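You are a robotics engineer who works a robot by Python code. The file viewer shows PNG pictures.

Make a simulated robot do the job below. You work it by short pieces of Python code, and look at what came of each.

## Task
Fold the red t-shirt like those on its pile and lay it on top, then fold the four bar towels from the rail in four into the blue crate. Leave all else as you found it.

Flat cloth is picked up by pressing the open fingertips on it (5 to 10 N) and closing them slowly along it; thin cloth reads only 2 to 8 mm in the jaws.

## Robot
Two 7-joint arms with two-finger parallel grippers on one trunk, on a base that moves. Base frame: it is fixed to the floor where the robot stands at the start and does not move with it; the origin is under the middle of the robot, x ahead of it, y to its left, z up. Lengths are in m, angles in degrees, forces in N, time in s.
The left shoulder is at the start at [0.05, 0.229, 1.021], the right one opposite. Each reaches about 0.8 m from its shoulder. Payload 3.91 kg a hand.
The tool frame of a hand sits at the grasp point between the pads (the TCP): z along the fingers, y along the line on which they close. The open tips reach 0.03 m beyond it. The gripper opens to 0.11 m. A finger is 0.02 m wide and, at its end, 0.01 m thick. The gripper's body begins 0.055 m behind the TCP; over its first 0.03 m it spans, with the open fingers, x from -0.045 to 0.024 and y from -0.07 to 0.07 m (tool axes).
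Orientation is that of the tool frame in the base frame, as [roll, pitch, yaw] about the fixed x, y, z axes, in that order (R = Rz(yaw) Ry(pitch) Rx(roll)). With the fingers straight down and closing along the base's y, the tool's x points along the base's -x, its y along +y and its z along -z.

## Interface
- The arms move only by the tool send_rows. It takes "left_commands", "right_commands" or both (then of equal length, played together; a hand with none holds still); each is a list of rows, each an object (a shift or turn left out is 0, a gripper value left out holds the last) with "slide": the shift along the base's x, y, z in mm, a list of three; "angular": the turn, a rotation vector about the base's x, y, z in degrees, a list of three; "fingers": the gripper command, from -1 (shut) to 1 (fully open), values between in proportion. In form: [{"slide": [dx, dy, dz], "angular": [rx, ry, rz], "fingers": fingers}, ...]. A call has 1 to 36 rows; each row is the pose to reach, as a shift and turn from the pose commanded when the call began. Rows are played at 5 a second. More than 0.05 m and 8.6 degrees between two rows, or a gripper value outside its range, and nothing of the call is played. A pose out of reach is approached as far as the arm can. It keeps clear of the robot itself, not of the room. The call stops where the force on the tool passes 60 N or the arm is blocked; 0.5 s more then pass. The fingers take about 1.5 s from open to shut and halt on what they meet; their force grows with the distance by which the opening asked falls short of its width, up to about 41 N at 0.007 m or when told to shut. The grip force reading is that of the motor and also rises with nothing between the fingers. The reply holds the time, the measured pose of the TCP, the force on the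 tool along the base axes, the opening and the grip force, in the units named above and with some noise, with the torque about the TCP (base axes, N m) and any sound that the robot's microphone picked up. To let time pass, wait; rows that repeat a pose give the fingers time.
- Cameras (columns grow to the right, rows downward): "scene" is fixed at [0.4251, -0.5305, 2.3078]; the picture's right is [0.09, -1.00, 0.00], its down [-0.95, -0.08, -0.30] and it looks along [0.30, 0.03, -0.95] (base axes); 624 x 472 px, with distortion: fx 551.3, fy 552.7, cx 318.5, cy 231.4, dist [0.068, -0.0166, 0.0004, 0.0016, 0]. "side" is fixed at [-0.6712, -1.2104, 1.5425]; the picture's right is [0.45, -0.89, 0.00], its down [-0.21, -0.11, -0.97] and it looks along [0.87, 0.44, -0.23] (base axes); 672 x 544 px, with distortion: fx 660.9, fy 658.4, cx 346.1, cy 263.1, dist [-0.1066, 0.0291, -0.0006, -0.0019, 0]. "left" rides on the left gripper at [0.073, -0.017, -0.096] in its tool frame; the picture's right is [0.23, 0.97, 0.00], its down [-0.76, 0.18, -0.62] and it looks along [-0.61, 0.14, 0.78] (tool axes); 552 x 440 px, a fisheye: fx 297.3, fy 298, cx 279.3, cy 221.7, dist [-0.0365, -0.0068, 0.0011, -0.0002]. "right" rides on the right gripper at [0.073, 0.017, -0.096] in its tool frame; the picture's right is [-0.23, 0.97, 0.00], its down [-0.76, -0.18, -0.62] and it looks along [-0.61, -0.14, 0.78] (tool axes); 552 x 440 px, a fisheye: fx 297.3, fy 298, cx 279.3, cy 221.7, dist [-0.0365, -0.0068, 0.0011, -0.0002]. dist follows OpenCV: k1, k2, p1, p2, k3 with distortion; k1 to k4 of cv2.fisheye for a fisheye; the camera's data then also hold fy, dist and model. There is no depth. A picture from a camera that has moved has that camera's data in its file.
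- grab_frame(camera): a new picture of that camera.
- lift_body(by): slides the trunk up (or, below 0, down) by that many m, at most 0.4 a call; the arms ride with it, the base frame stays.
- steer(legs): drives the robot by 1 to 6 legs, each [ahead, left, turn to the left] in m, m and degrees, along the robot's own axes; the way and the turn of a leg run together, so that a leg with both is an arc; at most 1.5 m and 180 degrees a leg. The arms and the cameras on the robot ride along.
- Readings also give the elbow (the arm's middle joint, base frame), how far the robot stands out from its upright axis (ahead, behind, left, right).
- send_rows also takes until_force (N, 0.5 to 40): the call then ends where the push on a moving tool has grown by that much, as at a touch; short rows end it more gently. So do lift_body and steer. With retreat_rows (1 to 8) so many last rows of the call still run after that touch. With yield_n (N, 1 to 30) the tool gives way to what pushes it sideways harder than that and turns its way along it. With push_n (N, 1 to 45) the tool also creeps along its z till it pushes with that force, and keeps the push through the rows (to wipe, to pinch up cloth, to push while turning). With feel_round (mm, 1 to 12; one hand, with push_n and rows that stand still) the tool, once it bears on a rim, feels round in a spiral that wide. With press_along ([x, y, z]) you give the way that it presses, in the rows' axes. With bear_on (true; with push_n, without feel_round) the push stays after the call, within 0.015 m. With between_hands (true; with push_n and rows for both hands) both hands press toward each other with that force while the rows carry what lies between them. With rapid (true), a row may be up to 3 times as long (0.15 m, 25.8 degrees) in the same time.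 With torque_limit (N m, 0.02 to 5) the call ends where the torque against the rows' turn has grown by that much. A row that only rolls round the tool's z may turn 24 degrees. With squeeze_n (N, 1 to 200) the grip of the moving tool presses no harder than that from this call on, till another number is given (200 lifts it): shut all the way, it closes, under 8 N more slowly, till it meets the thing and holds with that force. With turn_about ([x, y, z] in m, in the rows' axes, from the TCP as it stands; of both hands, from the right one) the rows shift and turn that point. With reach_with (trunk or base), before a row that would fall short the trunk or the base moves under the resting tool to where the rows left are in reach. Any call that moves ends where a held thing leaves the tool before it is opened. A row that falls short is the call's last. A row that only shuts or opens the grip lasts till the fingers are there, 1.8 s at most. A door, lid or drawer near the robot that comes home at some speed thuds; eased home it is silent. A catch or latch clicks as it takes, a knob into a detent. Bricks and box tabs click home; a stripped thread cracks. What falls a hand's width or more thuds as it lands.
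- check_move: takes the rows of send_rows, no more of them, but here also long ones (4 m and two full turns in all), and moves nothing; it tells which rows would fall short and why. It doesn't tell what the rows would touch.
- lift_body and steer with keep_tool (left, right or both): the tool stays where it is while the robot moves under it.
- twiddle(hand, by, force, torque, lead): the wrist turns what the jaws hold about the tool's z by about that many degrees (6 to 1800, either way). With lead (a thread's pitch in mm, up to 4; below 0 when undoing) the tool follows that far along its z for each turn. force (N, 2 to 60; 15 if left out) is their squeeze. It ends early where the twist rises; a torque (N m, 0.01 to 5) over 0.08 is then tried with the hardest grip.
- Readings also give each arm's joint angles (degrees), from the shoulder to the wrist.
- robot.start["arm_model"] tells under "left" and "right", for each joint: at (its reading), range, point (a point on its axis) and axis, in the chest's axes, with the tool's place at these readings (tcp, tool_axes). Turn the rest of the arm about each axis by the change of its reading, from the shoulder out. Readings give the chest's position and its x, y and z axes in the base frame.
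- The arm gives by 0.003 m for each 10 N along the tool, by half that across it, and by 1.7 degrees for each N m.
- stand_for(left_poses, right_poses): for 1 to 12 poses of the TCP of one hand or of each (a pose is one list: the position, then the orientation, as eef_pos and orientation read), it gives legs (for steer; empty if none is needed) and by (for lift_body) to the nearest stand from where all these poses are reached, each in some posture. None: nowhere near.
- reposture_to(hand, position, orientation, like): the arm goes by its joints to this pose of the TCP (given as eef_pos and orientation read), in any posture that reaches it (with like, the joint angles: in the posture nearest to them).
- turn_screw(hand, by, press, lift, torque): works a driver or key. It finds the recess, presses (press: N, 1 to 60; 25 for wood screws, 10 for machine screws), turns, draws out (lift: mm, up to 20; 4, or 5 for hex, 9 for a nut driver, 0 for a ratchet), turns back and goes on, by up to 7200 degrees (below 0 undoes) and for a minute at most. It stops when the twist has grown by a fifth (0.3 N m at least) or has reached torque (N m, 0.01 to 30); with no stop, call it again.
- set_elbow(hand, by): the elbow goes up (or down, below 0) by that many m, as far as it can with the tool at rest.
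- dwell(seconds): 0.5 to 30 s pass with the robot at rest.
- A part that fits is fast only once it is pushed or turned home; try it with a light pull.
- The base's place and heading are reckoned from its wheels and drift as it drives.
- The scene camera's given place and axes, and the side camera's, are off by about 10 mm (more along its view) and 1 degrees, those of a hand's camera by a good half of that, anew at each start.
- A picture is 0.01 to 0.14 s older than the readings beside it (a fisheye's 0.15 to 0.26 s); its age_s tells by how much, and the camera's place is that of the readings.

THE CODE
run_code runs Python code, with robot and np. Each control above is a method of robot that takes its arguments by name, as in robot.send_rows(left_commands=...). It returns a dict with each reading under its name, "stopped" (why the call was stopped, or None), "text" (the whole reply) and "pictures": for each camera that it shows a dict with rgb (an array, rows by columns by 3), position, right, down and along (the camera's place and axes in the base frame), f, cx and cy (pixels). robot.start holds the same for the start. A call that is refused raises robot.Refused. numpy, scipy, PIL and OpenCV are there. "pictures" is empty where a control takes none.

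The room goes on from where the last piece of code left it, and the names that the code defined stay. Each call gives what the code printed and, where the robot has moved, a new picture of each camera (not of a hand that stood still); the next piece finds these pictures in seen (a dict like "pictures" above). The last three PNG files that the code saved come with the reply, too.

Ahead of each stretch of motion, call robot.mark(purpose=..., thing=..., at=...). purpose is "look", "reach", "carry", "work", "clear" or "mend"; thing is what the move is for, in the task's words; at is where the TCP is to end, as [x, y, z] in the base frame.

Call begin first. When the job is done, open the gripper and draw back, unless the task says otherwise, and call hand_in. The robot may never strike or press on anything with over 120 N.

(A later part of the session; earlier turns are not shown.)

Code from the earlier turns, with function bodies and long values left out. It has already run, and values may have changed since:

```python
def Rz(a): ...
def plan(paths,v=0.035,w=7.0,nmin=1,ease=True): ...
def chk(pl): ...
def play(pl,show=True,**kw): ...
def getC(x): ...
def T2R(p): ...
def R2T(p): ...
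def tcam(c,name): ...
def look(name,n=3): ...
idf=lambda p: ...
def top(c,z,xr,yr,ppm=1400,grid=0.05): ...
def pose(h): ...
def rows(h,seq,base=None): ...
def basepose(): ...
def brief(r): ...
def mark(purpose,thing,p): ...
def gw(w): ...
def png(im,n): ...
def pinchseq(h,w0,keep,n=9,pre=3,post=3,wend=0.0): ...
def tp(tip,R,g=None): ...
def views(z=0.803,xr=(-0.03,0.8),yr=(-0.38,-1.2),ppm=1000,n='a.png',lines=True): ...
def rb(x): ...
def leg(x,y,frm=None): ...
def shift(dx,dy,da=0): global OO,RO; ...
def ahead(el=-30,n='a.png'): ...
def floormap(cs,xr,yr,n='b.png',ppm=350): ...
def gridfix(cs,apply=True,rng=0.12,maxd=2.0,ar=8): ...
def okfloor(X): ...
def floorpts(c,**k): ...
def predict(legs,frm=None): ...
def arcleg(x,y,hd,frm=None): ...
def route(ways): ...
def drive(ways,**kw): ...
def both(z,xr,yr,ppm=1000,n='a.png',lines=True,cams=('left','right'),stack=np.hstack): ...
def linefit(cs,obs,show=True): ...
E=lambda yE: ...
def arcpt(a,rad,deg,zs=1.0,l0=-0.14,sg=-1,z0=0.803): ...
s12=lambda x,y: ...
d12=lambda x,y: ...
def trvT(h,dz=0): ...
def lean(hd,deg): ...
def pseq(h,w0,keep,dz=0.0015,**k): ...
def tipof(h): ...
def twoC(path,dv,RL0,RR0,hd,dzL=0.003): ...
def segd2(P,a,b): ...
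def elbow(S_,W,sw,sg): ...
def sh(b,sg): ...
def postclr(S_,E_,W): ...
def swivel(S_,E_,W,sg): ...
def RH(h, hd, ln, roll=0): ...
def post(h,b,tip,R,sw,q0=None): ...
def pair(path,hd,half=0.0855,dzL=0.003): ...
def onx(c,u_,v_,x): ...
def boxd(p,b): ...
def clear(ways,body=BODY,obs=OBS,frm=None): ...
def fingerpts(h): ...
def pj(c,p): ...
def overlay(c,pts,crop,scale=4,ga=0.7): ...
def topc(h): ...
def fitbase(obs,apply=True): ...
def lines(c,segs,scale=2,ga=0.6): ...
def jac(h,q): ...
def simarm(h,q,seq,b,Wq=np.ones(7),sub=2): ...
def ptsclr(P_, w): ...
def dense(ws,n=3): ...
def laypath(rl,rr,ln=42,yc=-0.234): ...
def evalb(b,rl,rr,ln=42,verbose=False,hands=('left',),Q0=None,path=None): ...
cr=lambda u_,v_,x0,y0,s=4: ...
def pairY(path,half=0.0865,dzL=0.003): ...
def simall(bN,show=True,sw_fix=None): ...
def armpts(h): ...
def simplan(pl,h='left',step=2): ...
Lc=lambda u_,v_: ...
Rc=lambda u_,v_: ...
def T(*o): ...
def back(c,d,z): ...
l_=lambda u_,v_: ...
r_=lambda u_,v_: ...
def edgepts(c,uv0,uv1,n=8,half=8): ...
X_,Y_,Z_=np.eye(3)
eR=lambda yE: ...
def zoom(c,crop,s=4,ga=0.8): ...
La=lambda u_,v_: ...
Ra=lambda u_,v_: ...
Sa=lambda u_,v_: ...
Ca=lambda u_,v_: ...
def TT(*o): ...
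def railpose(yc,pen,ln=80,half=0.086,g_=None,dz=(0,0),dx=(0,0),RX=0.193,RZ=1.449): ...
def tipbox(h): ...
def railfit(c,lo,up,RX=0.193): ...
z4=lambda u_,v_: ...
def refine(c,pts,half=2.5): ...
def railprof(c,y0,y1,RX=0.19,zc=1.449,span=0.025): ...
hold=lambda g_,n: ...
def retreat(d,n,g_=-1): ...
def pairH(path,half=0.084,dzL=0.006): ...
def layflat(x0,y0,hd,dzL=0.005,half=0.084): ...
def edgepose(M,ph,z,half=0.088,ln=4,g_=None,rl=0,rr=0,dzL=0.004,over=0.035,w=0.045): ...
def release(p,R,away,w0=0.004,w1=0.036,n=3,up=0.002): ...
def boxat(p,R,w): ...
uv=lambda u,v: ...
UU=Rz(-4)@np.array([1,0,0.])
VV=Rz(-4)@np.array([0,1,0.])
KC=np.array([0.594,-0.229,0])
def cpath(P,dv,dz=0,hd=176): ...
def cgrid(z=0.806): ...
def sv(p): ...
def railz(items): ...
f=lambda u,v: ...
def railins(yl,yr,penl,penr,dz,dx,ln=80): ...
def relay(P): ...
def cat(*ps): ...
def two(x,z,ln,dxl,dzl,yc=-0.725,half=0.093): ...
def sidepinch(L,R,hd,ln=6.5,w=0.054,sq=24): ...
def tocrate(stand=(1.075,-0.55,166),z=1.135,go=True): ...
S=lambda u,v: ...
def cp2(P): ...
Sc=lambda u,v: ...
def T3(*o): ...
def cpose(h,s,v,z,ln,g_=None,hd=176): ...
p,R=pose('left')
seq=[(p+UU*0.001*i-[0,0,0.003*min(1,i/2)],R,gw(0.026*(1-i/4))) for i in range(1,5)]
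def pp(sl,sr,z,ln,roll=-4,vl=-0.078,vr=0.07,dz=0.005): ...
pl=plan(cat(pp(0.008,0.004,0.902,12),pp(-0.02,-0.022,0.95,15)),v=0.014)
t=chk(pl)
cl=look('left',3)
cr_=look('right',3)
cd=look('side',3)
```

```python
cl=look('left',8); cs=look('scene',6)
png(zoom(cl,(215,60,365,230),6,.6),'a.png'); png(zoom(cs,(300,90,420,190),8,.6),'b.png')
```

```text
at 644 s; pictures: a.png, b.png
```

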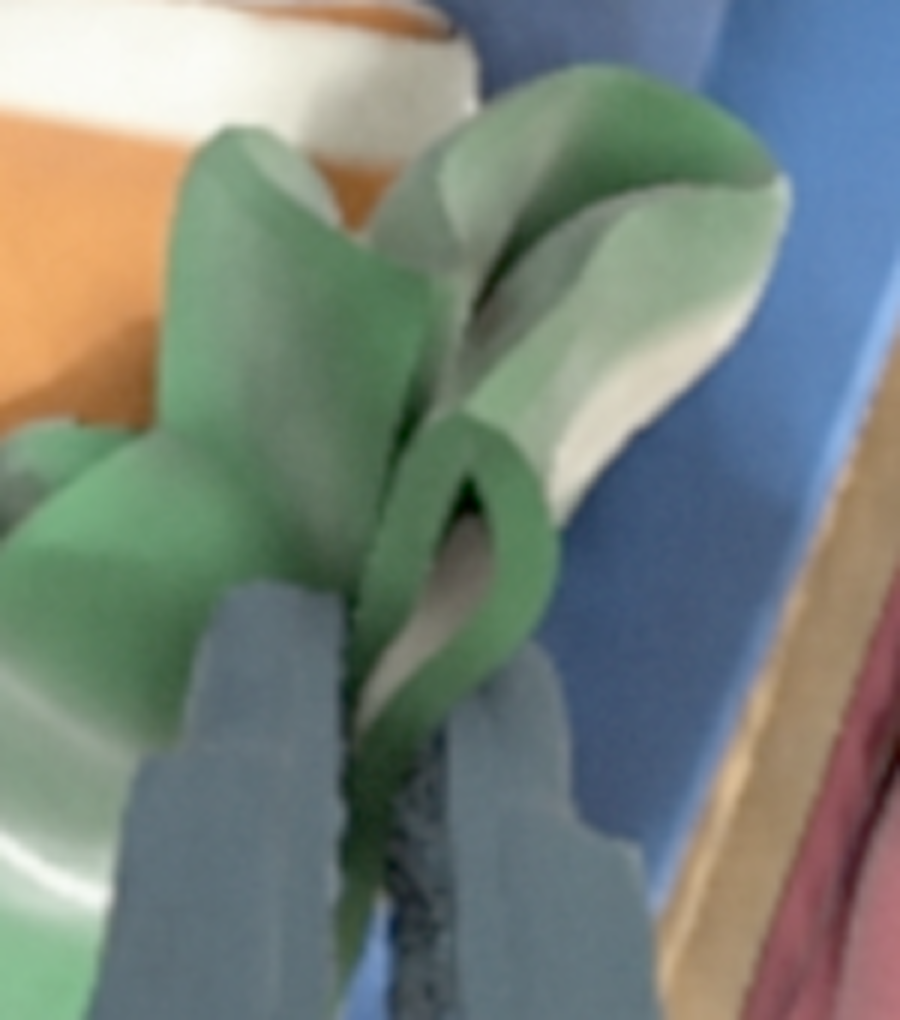

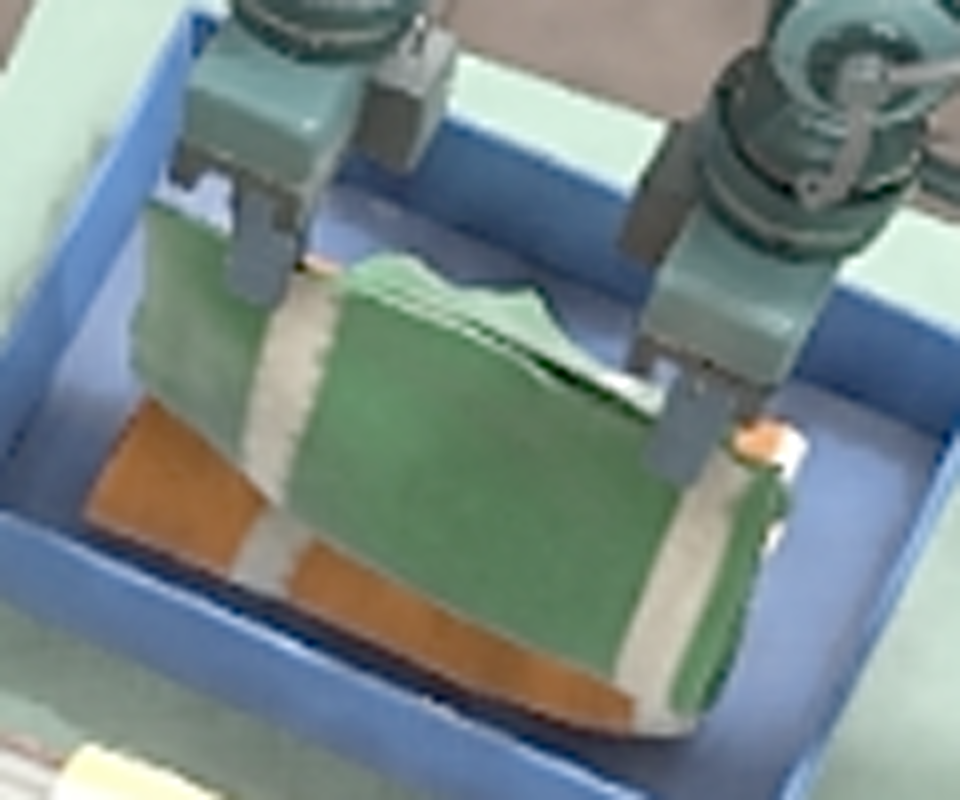

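```python
pl=plan(cat(pp(0.004,0.002,0.90,13),{'left':[tp(KC+UU*0.012+VV*-0.076+[0,0,0.846],RH('left',176,10,-5))],'right':[cpose('right',0.014,0.07,0.866,10)]}),v=0.018)
t=chk(pl); print(t)
r=play(pl,show=False)
r=play(plan({'left':[(pose('left')[0]-[0,0,0.014],pose('left')[1],None)]},v=0.003,ease=False),until_force=2.5); print(sv(tipof('left')))
cl=look('left',3); png(zoom(cl,(170,60,400,280),4,.8),'a.png')
```

```text
every row is in reach
t=647.3 stop=stopped in row 4 (left hand): the force on the tool changed by as much as was asked; the commanded pose now lies on the row's line, as far along as the tool got
 l T[ 0.6046 -0.308   0.8759] rpyT[169.4   5.2 -94.8] F[ 0.5 -0.3  4.1] w=0.0066 gf=23.7 elbT[ 0.74 -0.59  1.16] q[64, -18, -95, 36, 64, -64, -19]
 r T[ 0.6178 -0.1601  0.8962] rpyT[-169.7    0.1   85.9] F[ 0.4  0.3 -0.9] w=0.0045 gf=25.5 elbT[ 0.89 -0.08  1.24] q[82, 41, -117, 77, 85, -49, -58]
 baseT [  1.074  -0.556 165.822   1.285] out [0.59, 0.3, 0.3, 0.49]
 left joints allow a turn about the tool's z of: [150.0, -200.0] | stops so far: 2 | stopped in row 4 (left hand): the force on the tool changed by as much as was asked; the commanded pose now lies on the row's line, as far along as the tool got
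[ 0.0106 -0.0754  0.8465]
at 647 s; pictures: scene, right, left, side, a.png
```

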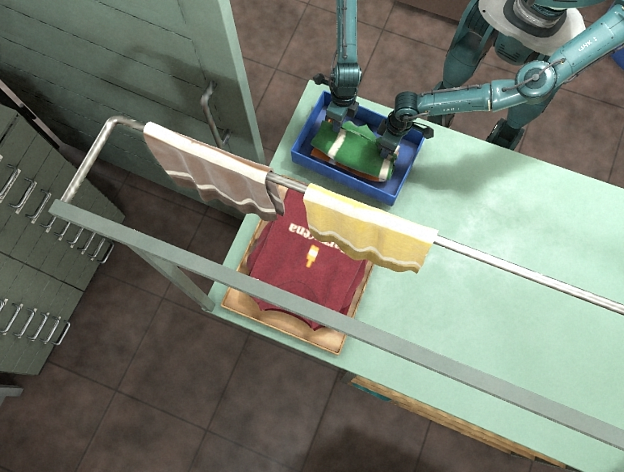

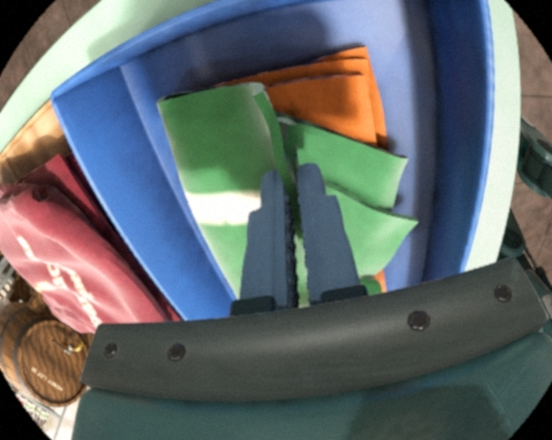

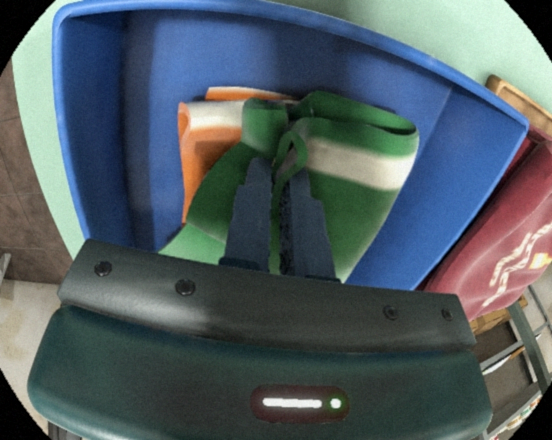

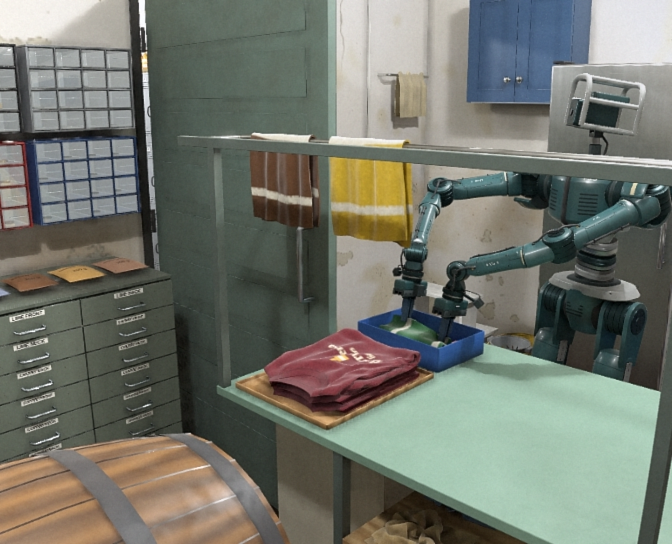

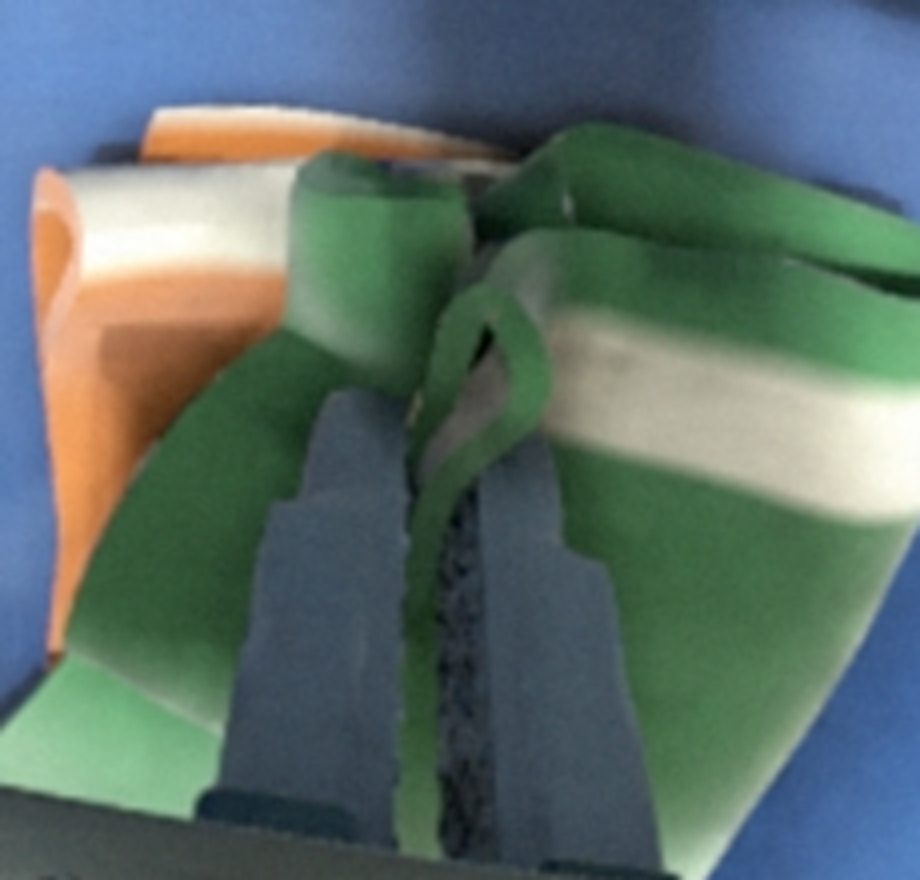

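```python
p,R=pose('left'); w0=0.006
seq=[(p+UU*((0.052-w0)*i/8)/2-[0,0,0.005*i/8],R,gw(w0+(0.052-w0)*i/8)) for i in range(1,9)]
r=play({'left':seq+[seq[-1]]},squeeze_n=200); print(sv(tipof('left')))
cl=look('left',3); png(zoom(cl,(170,60,400,280),4,.8),'a.png')
```

```text
t=649.4 stop=None
 l T[ 0.6278 -0.3107  0.8705] rpyT[169.6   5.1 -95. ] F[-0.3  0.5  1.9] w=0.0522 gf=0.5 elbT[ 0.74 -0.6   1.15] q[63, -15, -96, 44, 61, -65, -13]
 r T[ 0.6176 -0.16    0.8961] rpyT[-169.7    0.1   85.9] F[ 0.3  0.3 -0.8] w=0.0045 gf=26.3 elbT[ 0.89 -0.08  1.24] q[82, 41, -117, 77, 85, -49, -58]
 baseT [  1.073  -0.556 165.822   1.285] out [0.59, 0.3, 0.3, 0.49]
 left joints allow a turn about the tool's z of: [160.0, -200.0] | stops so far: 2
[ 0.034  -0.0764  0.8411]
at 649 s; pictures: scene, left, side, a.png
```

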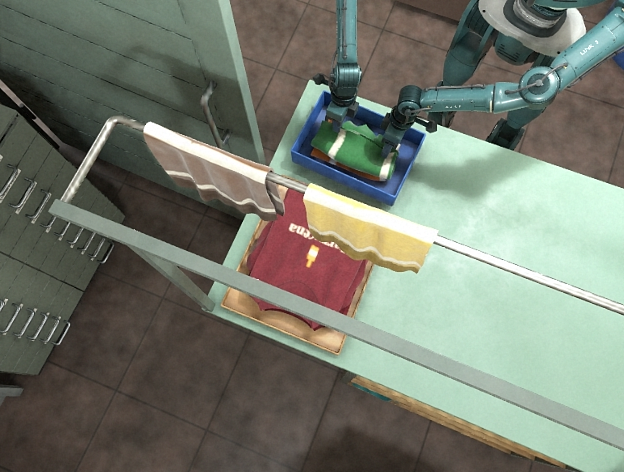

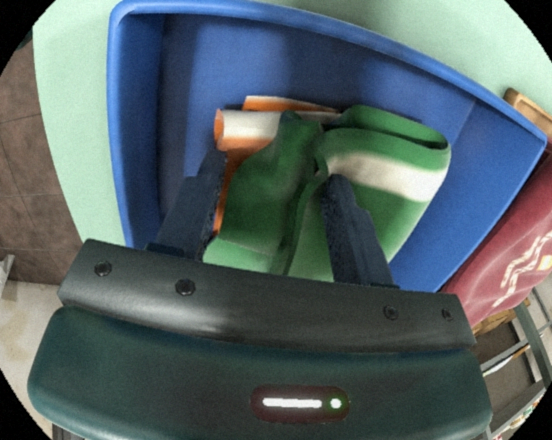

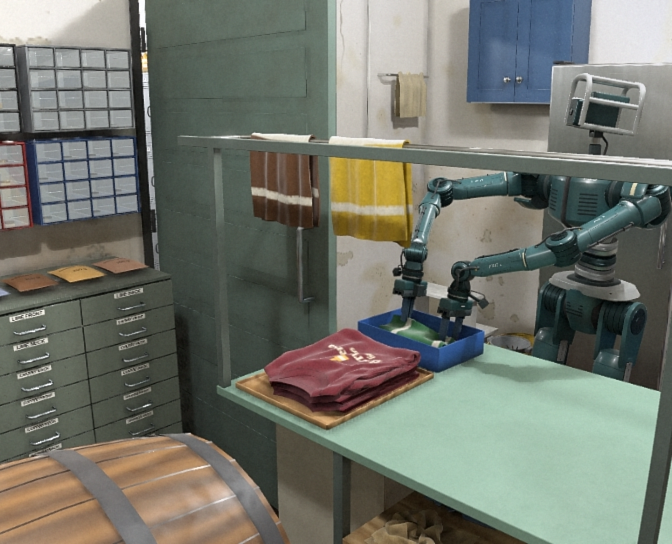

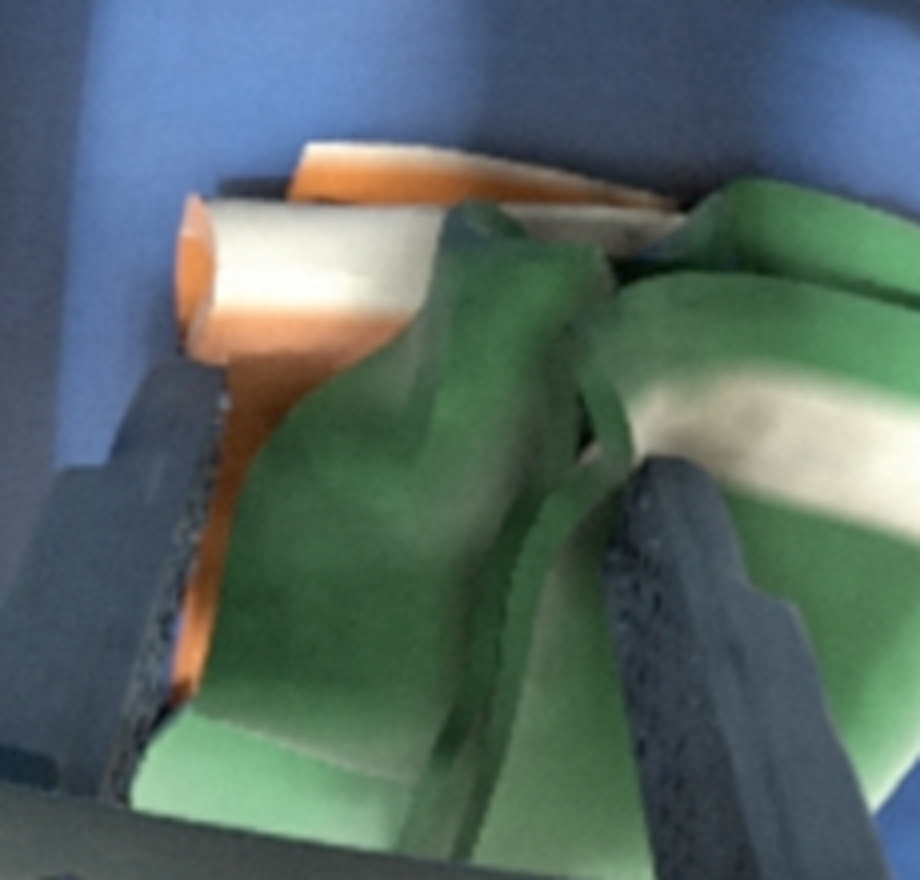

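```python
pl=plan({'left':[tp(KC+UU*0.036+VV*-0.078+[0,0,0.87],RH('left',176,10,-5)),tp(KC+UU*0.03+VV*-0.085+[0,0,0.915],RH('left',176,10,-5))],'right':[cpose('right',0.01,0.071,0.875,10),cpose('right',-0.008,0.078,0.925,12)]},v=0.014)
t=chk(pl); print(t)
if t.startswith('every'): r=play(pl)
cl=look('left',5); cr_=look('right',3); cd=look('side',3); cs=look('scene',4)
png(zoom(cl,(170,50,400,280),4,.7),'a.png'); png(zoom(cd,(350,275,490,375),8,0.7),'b.png'); png(zoom(cs,(300,90,420,190),8,.6),'c.png')
```

```text
every row is in reach
t=651.8 stop=None
 l T[ 0.6241 -0.3184  0.9428] rpyT[170.1   4.9 -94.7] F[ 0.5 -0.6  0.1] w=0.0519 gf=0.0 elbT[ 0.71 -0.63  1.19] q[71, -9, -93, 58, 65, -74, -9]
 r T[ 0.5979 -0.151   0.9547] rpyT[-167.9    0.1   86. ] F[ 0.3  0.2 -0.9] w=0.0045 gf=25.8 elbT[ 0.9  -0.07  1.27] q[87, 43, -113, 79, 87, -54, -61]
 baseT [  1.073  -0.555 165.822   1.285] out [0.61, 0.3, 0.3, 0.5]
 left joints allow a turn about the tool's z of: [160.0, -200.0] | right joints allow a turn about the tool's z of: [230.0, -110.0] | stops so far: 2
at 652 s; pictures: scene, right, left, side, a.png, b.png, c.png
```

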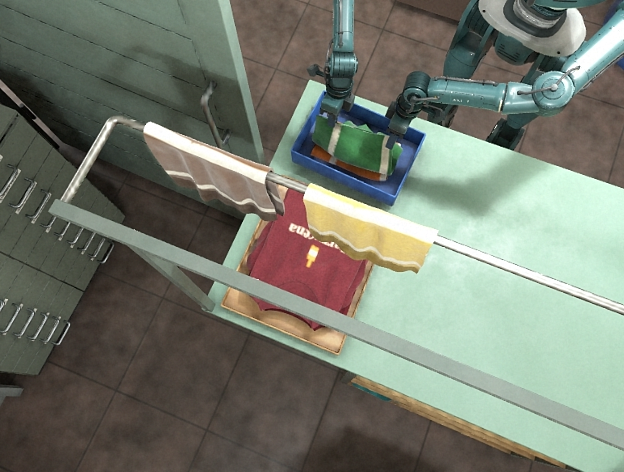

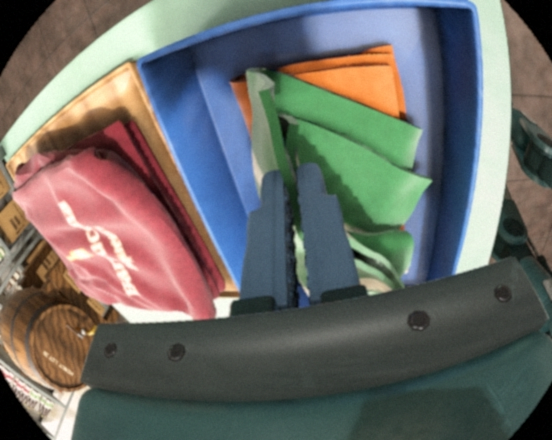

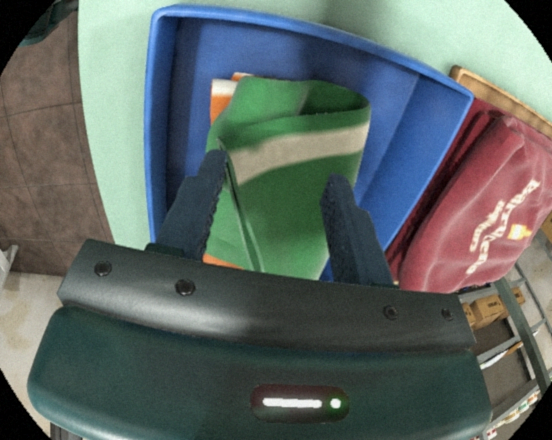

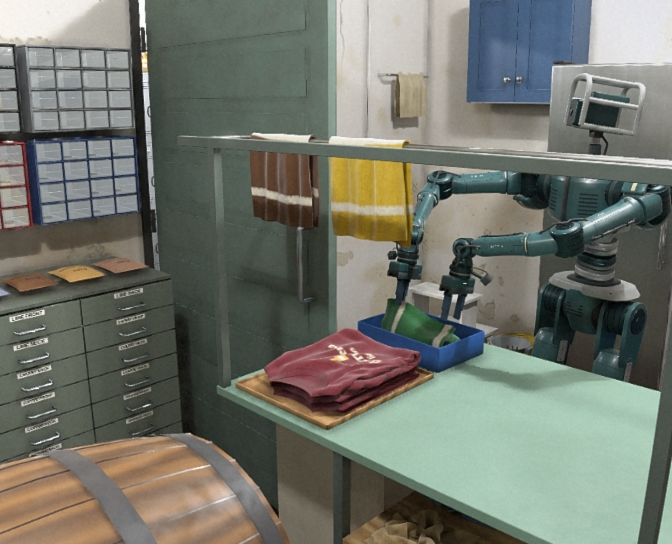

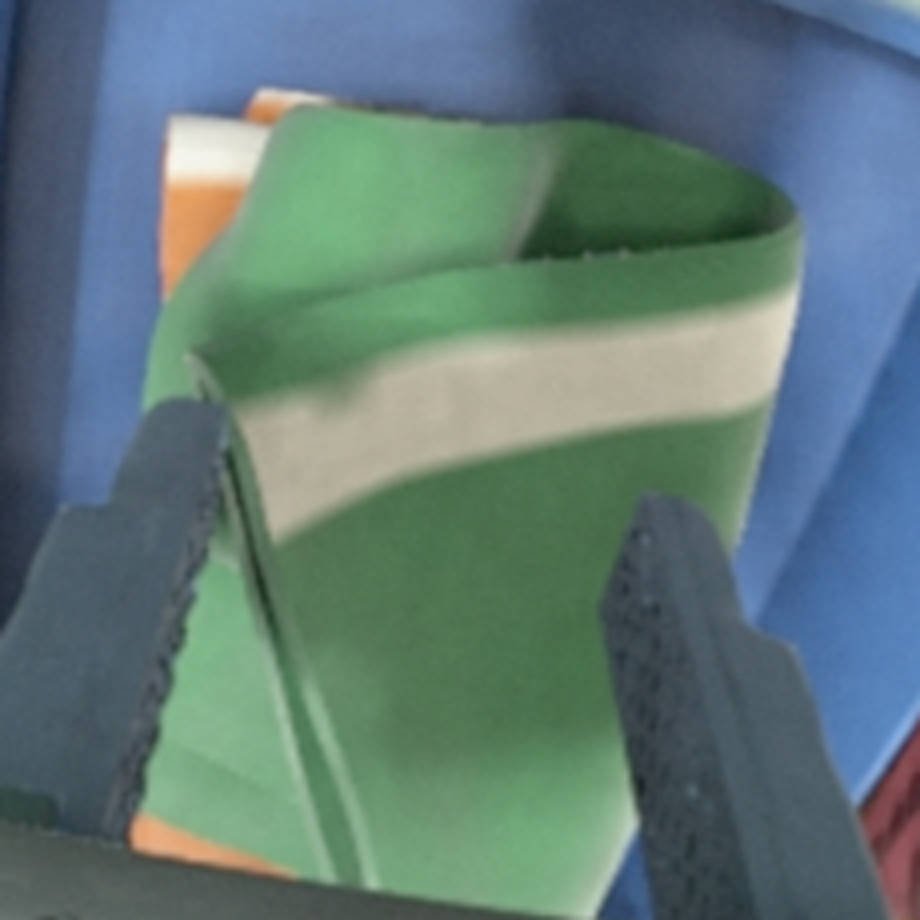

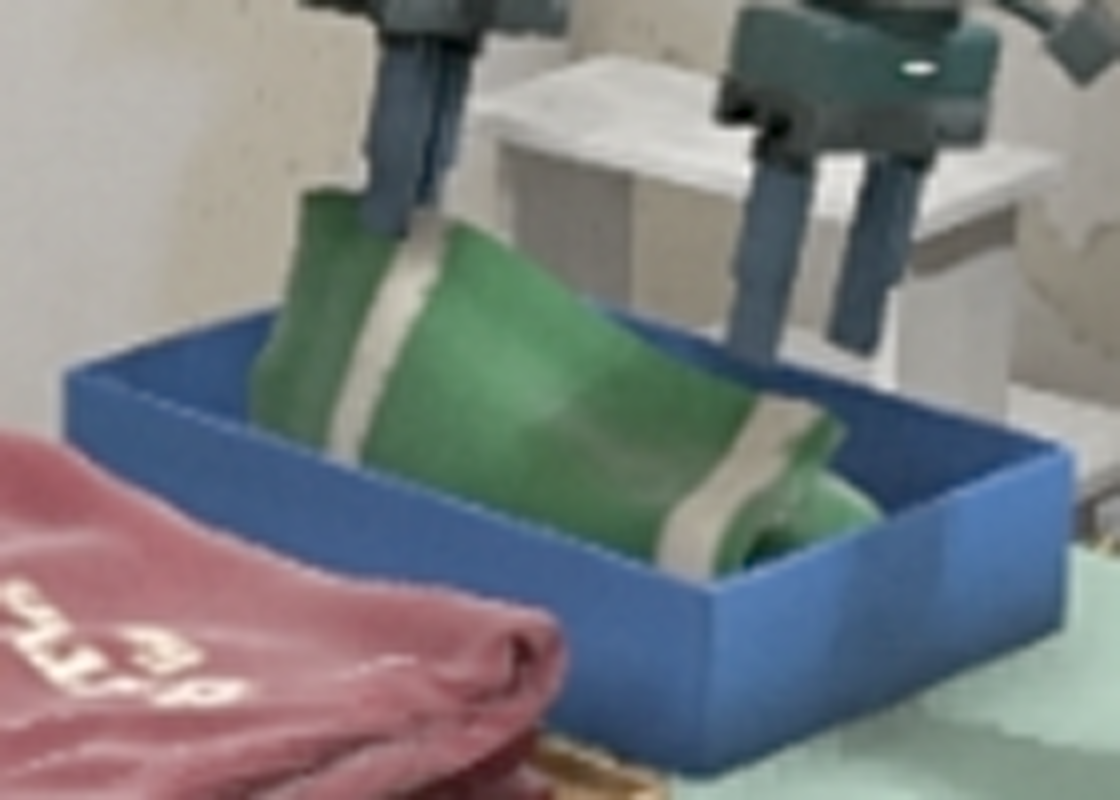

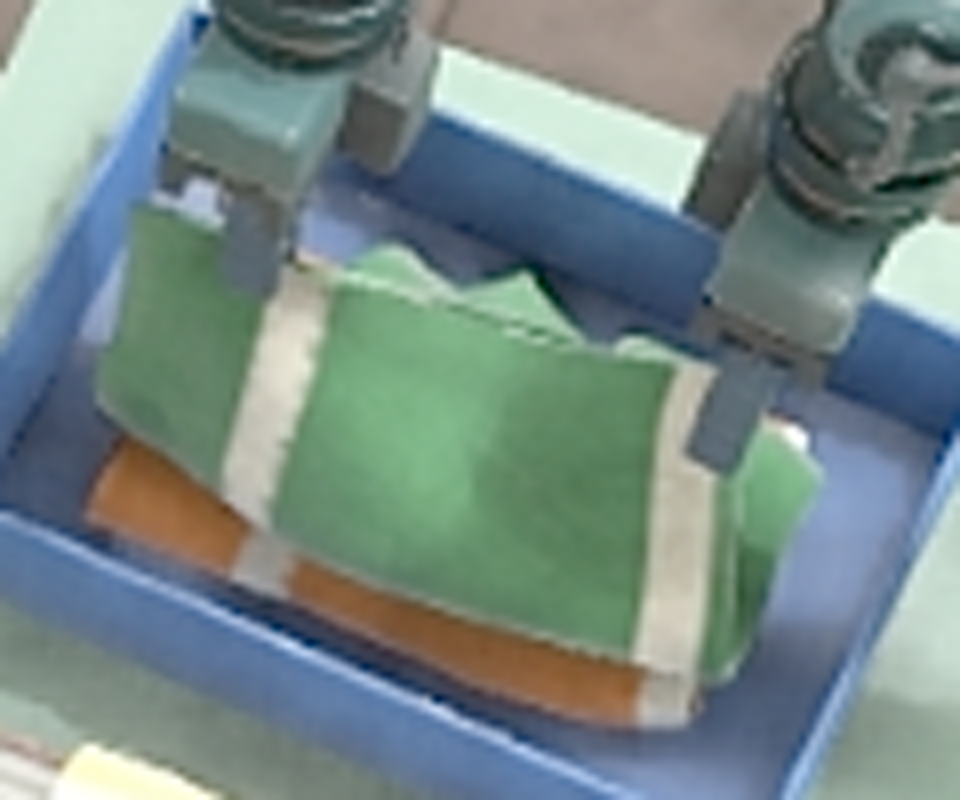

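```python
Lp=lambda u,v:(170+u/4-0.5,50+v/4-0.5); Sc=lambda u,v:(300+u/8-0.5,90+v/8-0.5); Sd=lambda u,v:(350+u/8-0.5,275+v/8-0.5)
print('stripe inner',T3((cl,*Lp(275,542)),(cs,*Sc(672,362))),T3((cl,*Lp(275,542)),(cd,*Sd(757,398))),T3((cs,*Sc(672,362)),(cd,*Sd(757,398))))
print('stripe outer',T3((cl,*Lp(228,403)),(cs,*Sc(712,368))),T3((cl,*Lp(228,403)),(cd,*Sd(818,408))))
print('corner',T3((cl,*Lp(190,355)),(cd,*Sd(845,428))))
print('tips',sv(tipof('left')))
p,R=pose('left'); w=0.052
for sy,uvd in ((1,(752,362)),(-1,(853,352))):
    for s2 in (1,-1):
        X=p+R@np.array([0,s2*(w/2+0.005),0.03]); print(sv(X),(pj(cd,X)+0.5-[350,275])*8,(pj(cs,X)+0.5-[300,90])*8)
    break
for s_ in (0.0,0.02,0.04):
  print([ (pj(cl,KC+UU*s_+VV*-0.04+[0,0,z])+0.5-[170,50])*4 for z in (0.87,0.89)])
```

```text
stripe inner (array([ 0.0449, -0.0566,  0.885 ]), array([0.0005, 0.0005])) (array([ 0.0454, -0.056 ,  0.881 ]), array([0.0024, 0.0024])) (array([ 0.0478, -0.0563,  0.8788]), array([0.0001, 0.0001]))
stripe outer (array([ 0.0552, -0.0703,  0.8699]), array([0.0014, 0.0014])) (array([ 0.0558, -0.0784,  0.879 ]), array([0.0011, 0.0011]))
corner (array([ 0.0629, -0.084 ,  0.8717]), array([0.003, 0.003]))
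tips [ 0.0311 -0.0845  0.9134]
[ 0.0006 -0.0846  0.9187] [740.8271 343.4102] [704.8513 451.5826]
[ 0.0617 -0.0844  0.908 ] [841.3238 334.0424] [771.275  321.6191]
[array([499.9252, 580.8582]), array([522.2854, 656.2247])]
[array([394.9053, 571.727 ]), array([410.4242, 648.4971])]
[array([285.2119, 562.893 ]), array([292.809 , 640.6443])]
at 652 s; pictures: none, as the robot has not moved
```

```python
Rg=RH('left',192,15,-6); ug=-(Rz(192)@X_); c=KC+UU*0.041+VV*-0.054
pl=plan({'left':[tp(c+[0,0,0.90],Rg,gw(0.044)),tp(c+[0,0,0.868],Rg,gw(0.044))]},v=0.014,w=5); t=chk(pl); print(t)
if t.startswith('every'):
    r=play(pl)
    cl=look('left',4); cd=look('side',3)
    png(zoom(cl,(170,50,400,280),4,.7),'a.png'); png(zoom(cd,(350,275,490,375),8,0.7),'b.png')
```

```text
every row is in reach
t=653.5 stop=None
 l T[ 0.6395 -0.2876  0.8974] rpyT[165.2   5.6 -79.8] F[ 0.2 -0.3  0. ] w=0.0441 gf=0.1 elbT[ 0.75 -0.58  1.16] q[65, -21, -97, 43, 56, -70, 7]
 r T[ 0.5978 -0.1511  0.9549] rpyT[-167.9    0.1   86. ] F[ 0.1  0.1 -1. ] w=0.0045 gf=25.5 elbT[ 0.9  -0.07  1.27] q[87, 43, -113, 79, 87, -54, -61]
 baseT [  1.073  -0.555 165.822   1.285] out [0.61, 0.3, 0.3, 0.5]
 left joints allow a turn about the tool's z of: [180.0, -160.0] | stops so far: 2
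at 654 s; pictures: scene, left, side, a.png, b.png
```

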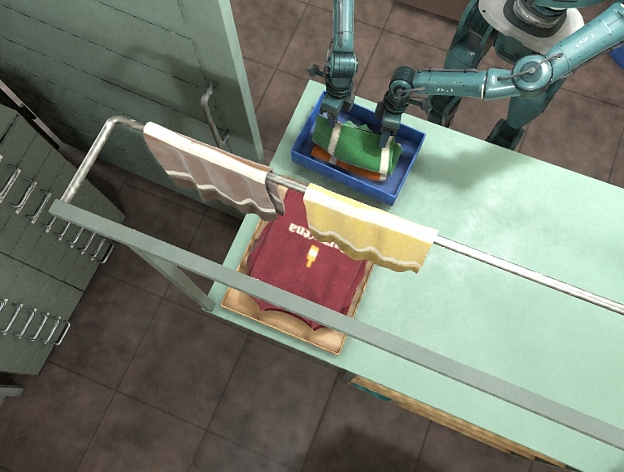

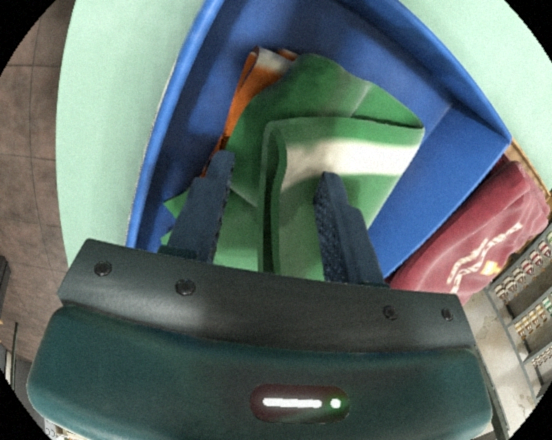

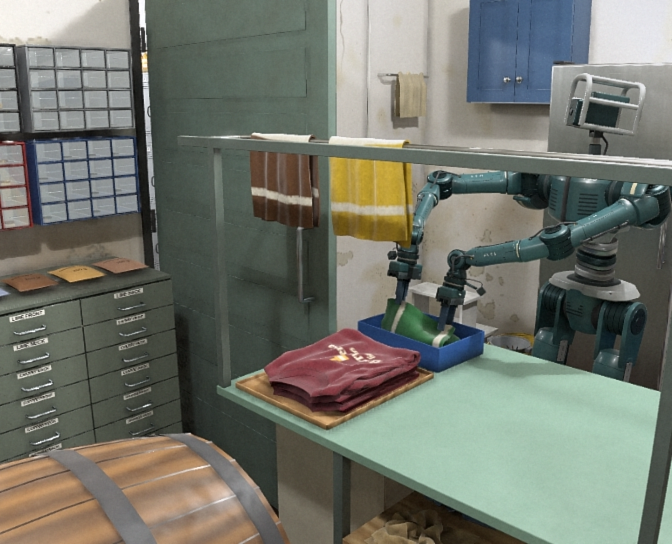

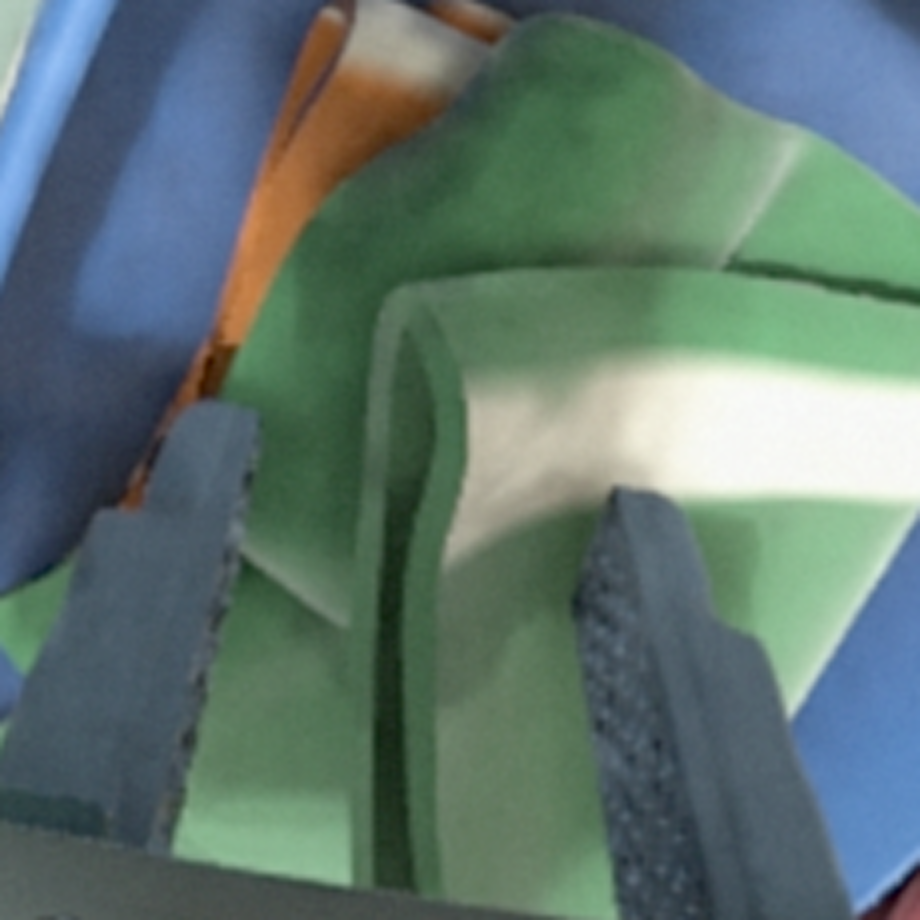

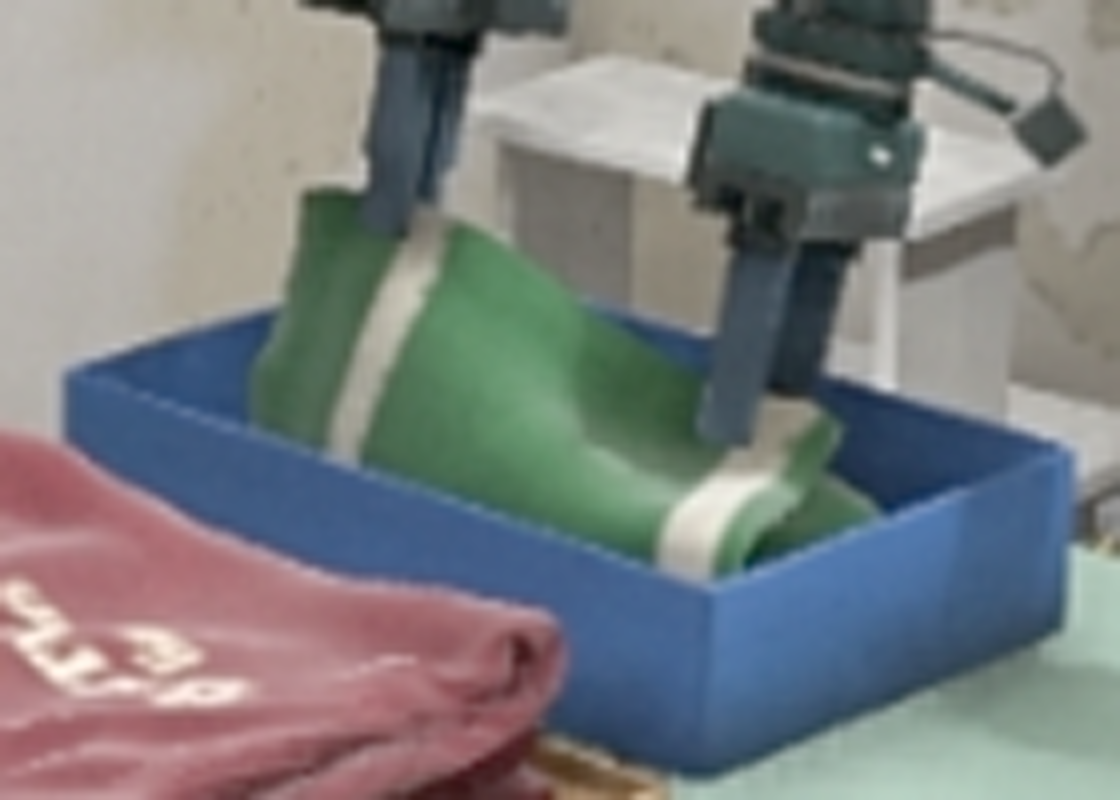

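```python
p,R=pose('left')
seq=[(p-ug*0.010*i/6+[0,0,0.002*min(1,i/2)],R,gw(0.044*(1-i/6))) for i in range(1,7)]
r=play({'left':seq+[seq[-1]]*3},squeeze_n=24)
if 0.004<r['left_gripper_width']<0.009:
    pl=plan({'left':[tp(KC+UU*0.008+VV*-0.066+[0,0,0.93],RH('left',182,14,-3)),tp(KC+UU*0.0+VV*-0.072+[0,0,0.98],RH('left',176,12,0))],'right':[cpose('right',-0.006,0.078,0.94,12),cpose('right',0.0,0.077,0.976,12)]},v=0.016)
    t=chk(pl); print(t)
    if t.startswith('every'): r=play(pl)
cl=look('left',3); cr_=look('right',3); cd=look('side',3)
png(lines(cl,cgrid(0.835),2),'a.png'); png(lines(cr_,cgrid(0.83),2),'b.png');  png(zoom(cd,(350,265,490,375),8,0.7),'c.png')
```

```text
t=655.5 stop=None
 l T[ 0.629  -0.2891  0.8993] rpyT[165.1   5.6 -79.5] F[-0.1 -0.5  0.3] w=0.0051 gf=35.5 elbT[ 0.75 -0.58  1.17] q[65, -21, -96, 41, 56, -70, 5]
 r T[ 0.5978 -0.1511  0.9548] rpyT[-167.9    0.1   86. ] F[ 0.2  0.1 -0.9] w=0.0045 gf=25.8 elbT[ 0.9  -0.07  1.27] q[87, 43, -113, 79, 87, -54, -61]
 baseT [  1.073  -0.555 165.822   1.285] out [0.61, 0.3, 0.3, 0.5]
 left joints allow a turn about the tool's z of: [180.0, -170.0] | stops so far: 2
every row is in reach
t=657.8 stop=None
 l T[ 0.5949 -0.3022  1.0096] rpyT[167.7   0.3 -94.1] F[ 0.4 -0.2 -0.6] w=0.0051 gf=26.0 elbT[ 0.72 -0.59  1.22] q[78, -16, -90, 47, 67, -81, -15]
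 r T[ 0.6058 -0.1529  1.0055] rpyT[-167.9    0.    86. ] F[ 0.3  0.4 -1.2] w=0.0045 gf=25.7 elbT[ 0.91 -0.06  1.29] q[94, 46, -113, 85, 88, -59, -60]
 baseT [  1.073  -0.556 165.822   1.285] out [0.6, 0.3, 0.3, 0.51]
 left joints allow a turn about the tool's z of: [160.0, -190.0] | right joints allow a turn about the tool's z of: [230.0, -110.0] | stops so far: 2
at 658 s; pictures: scene, right, left, side, a.png, b.png, c.png
```

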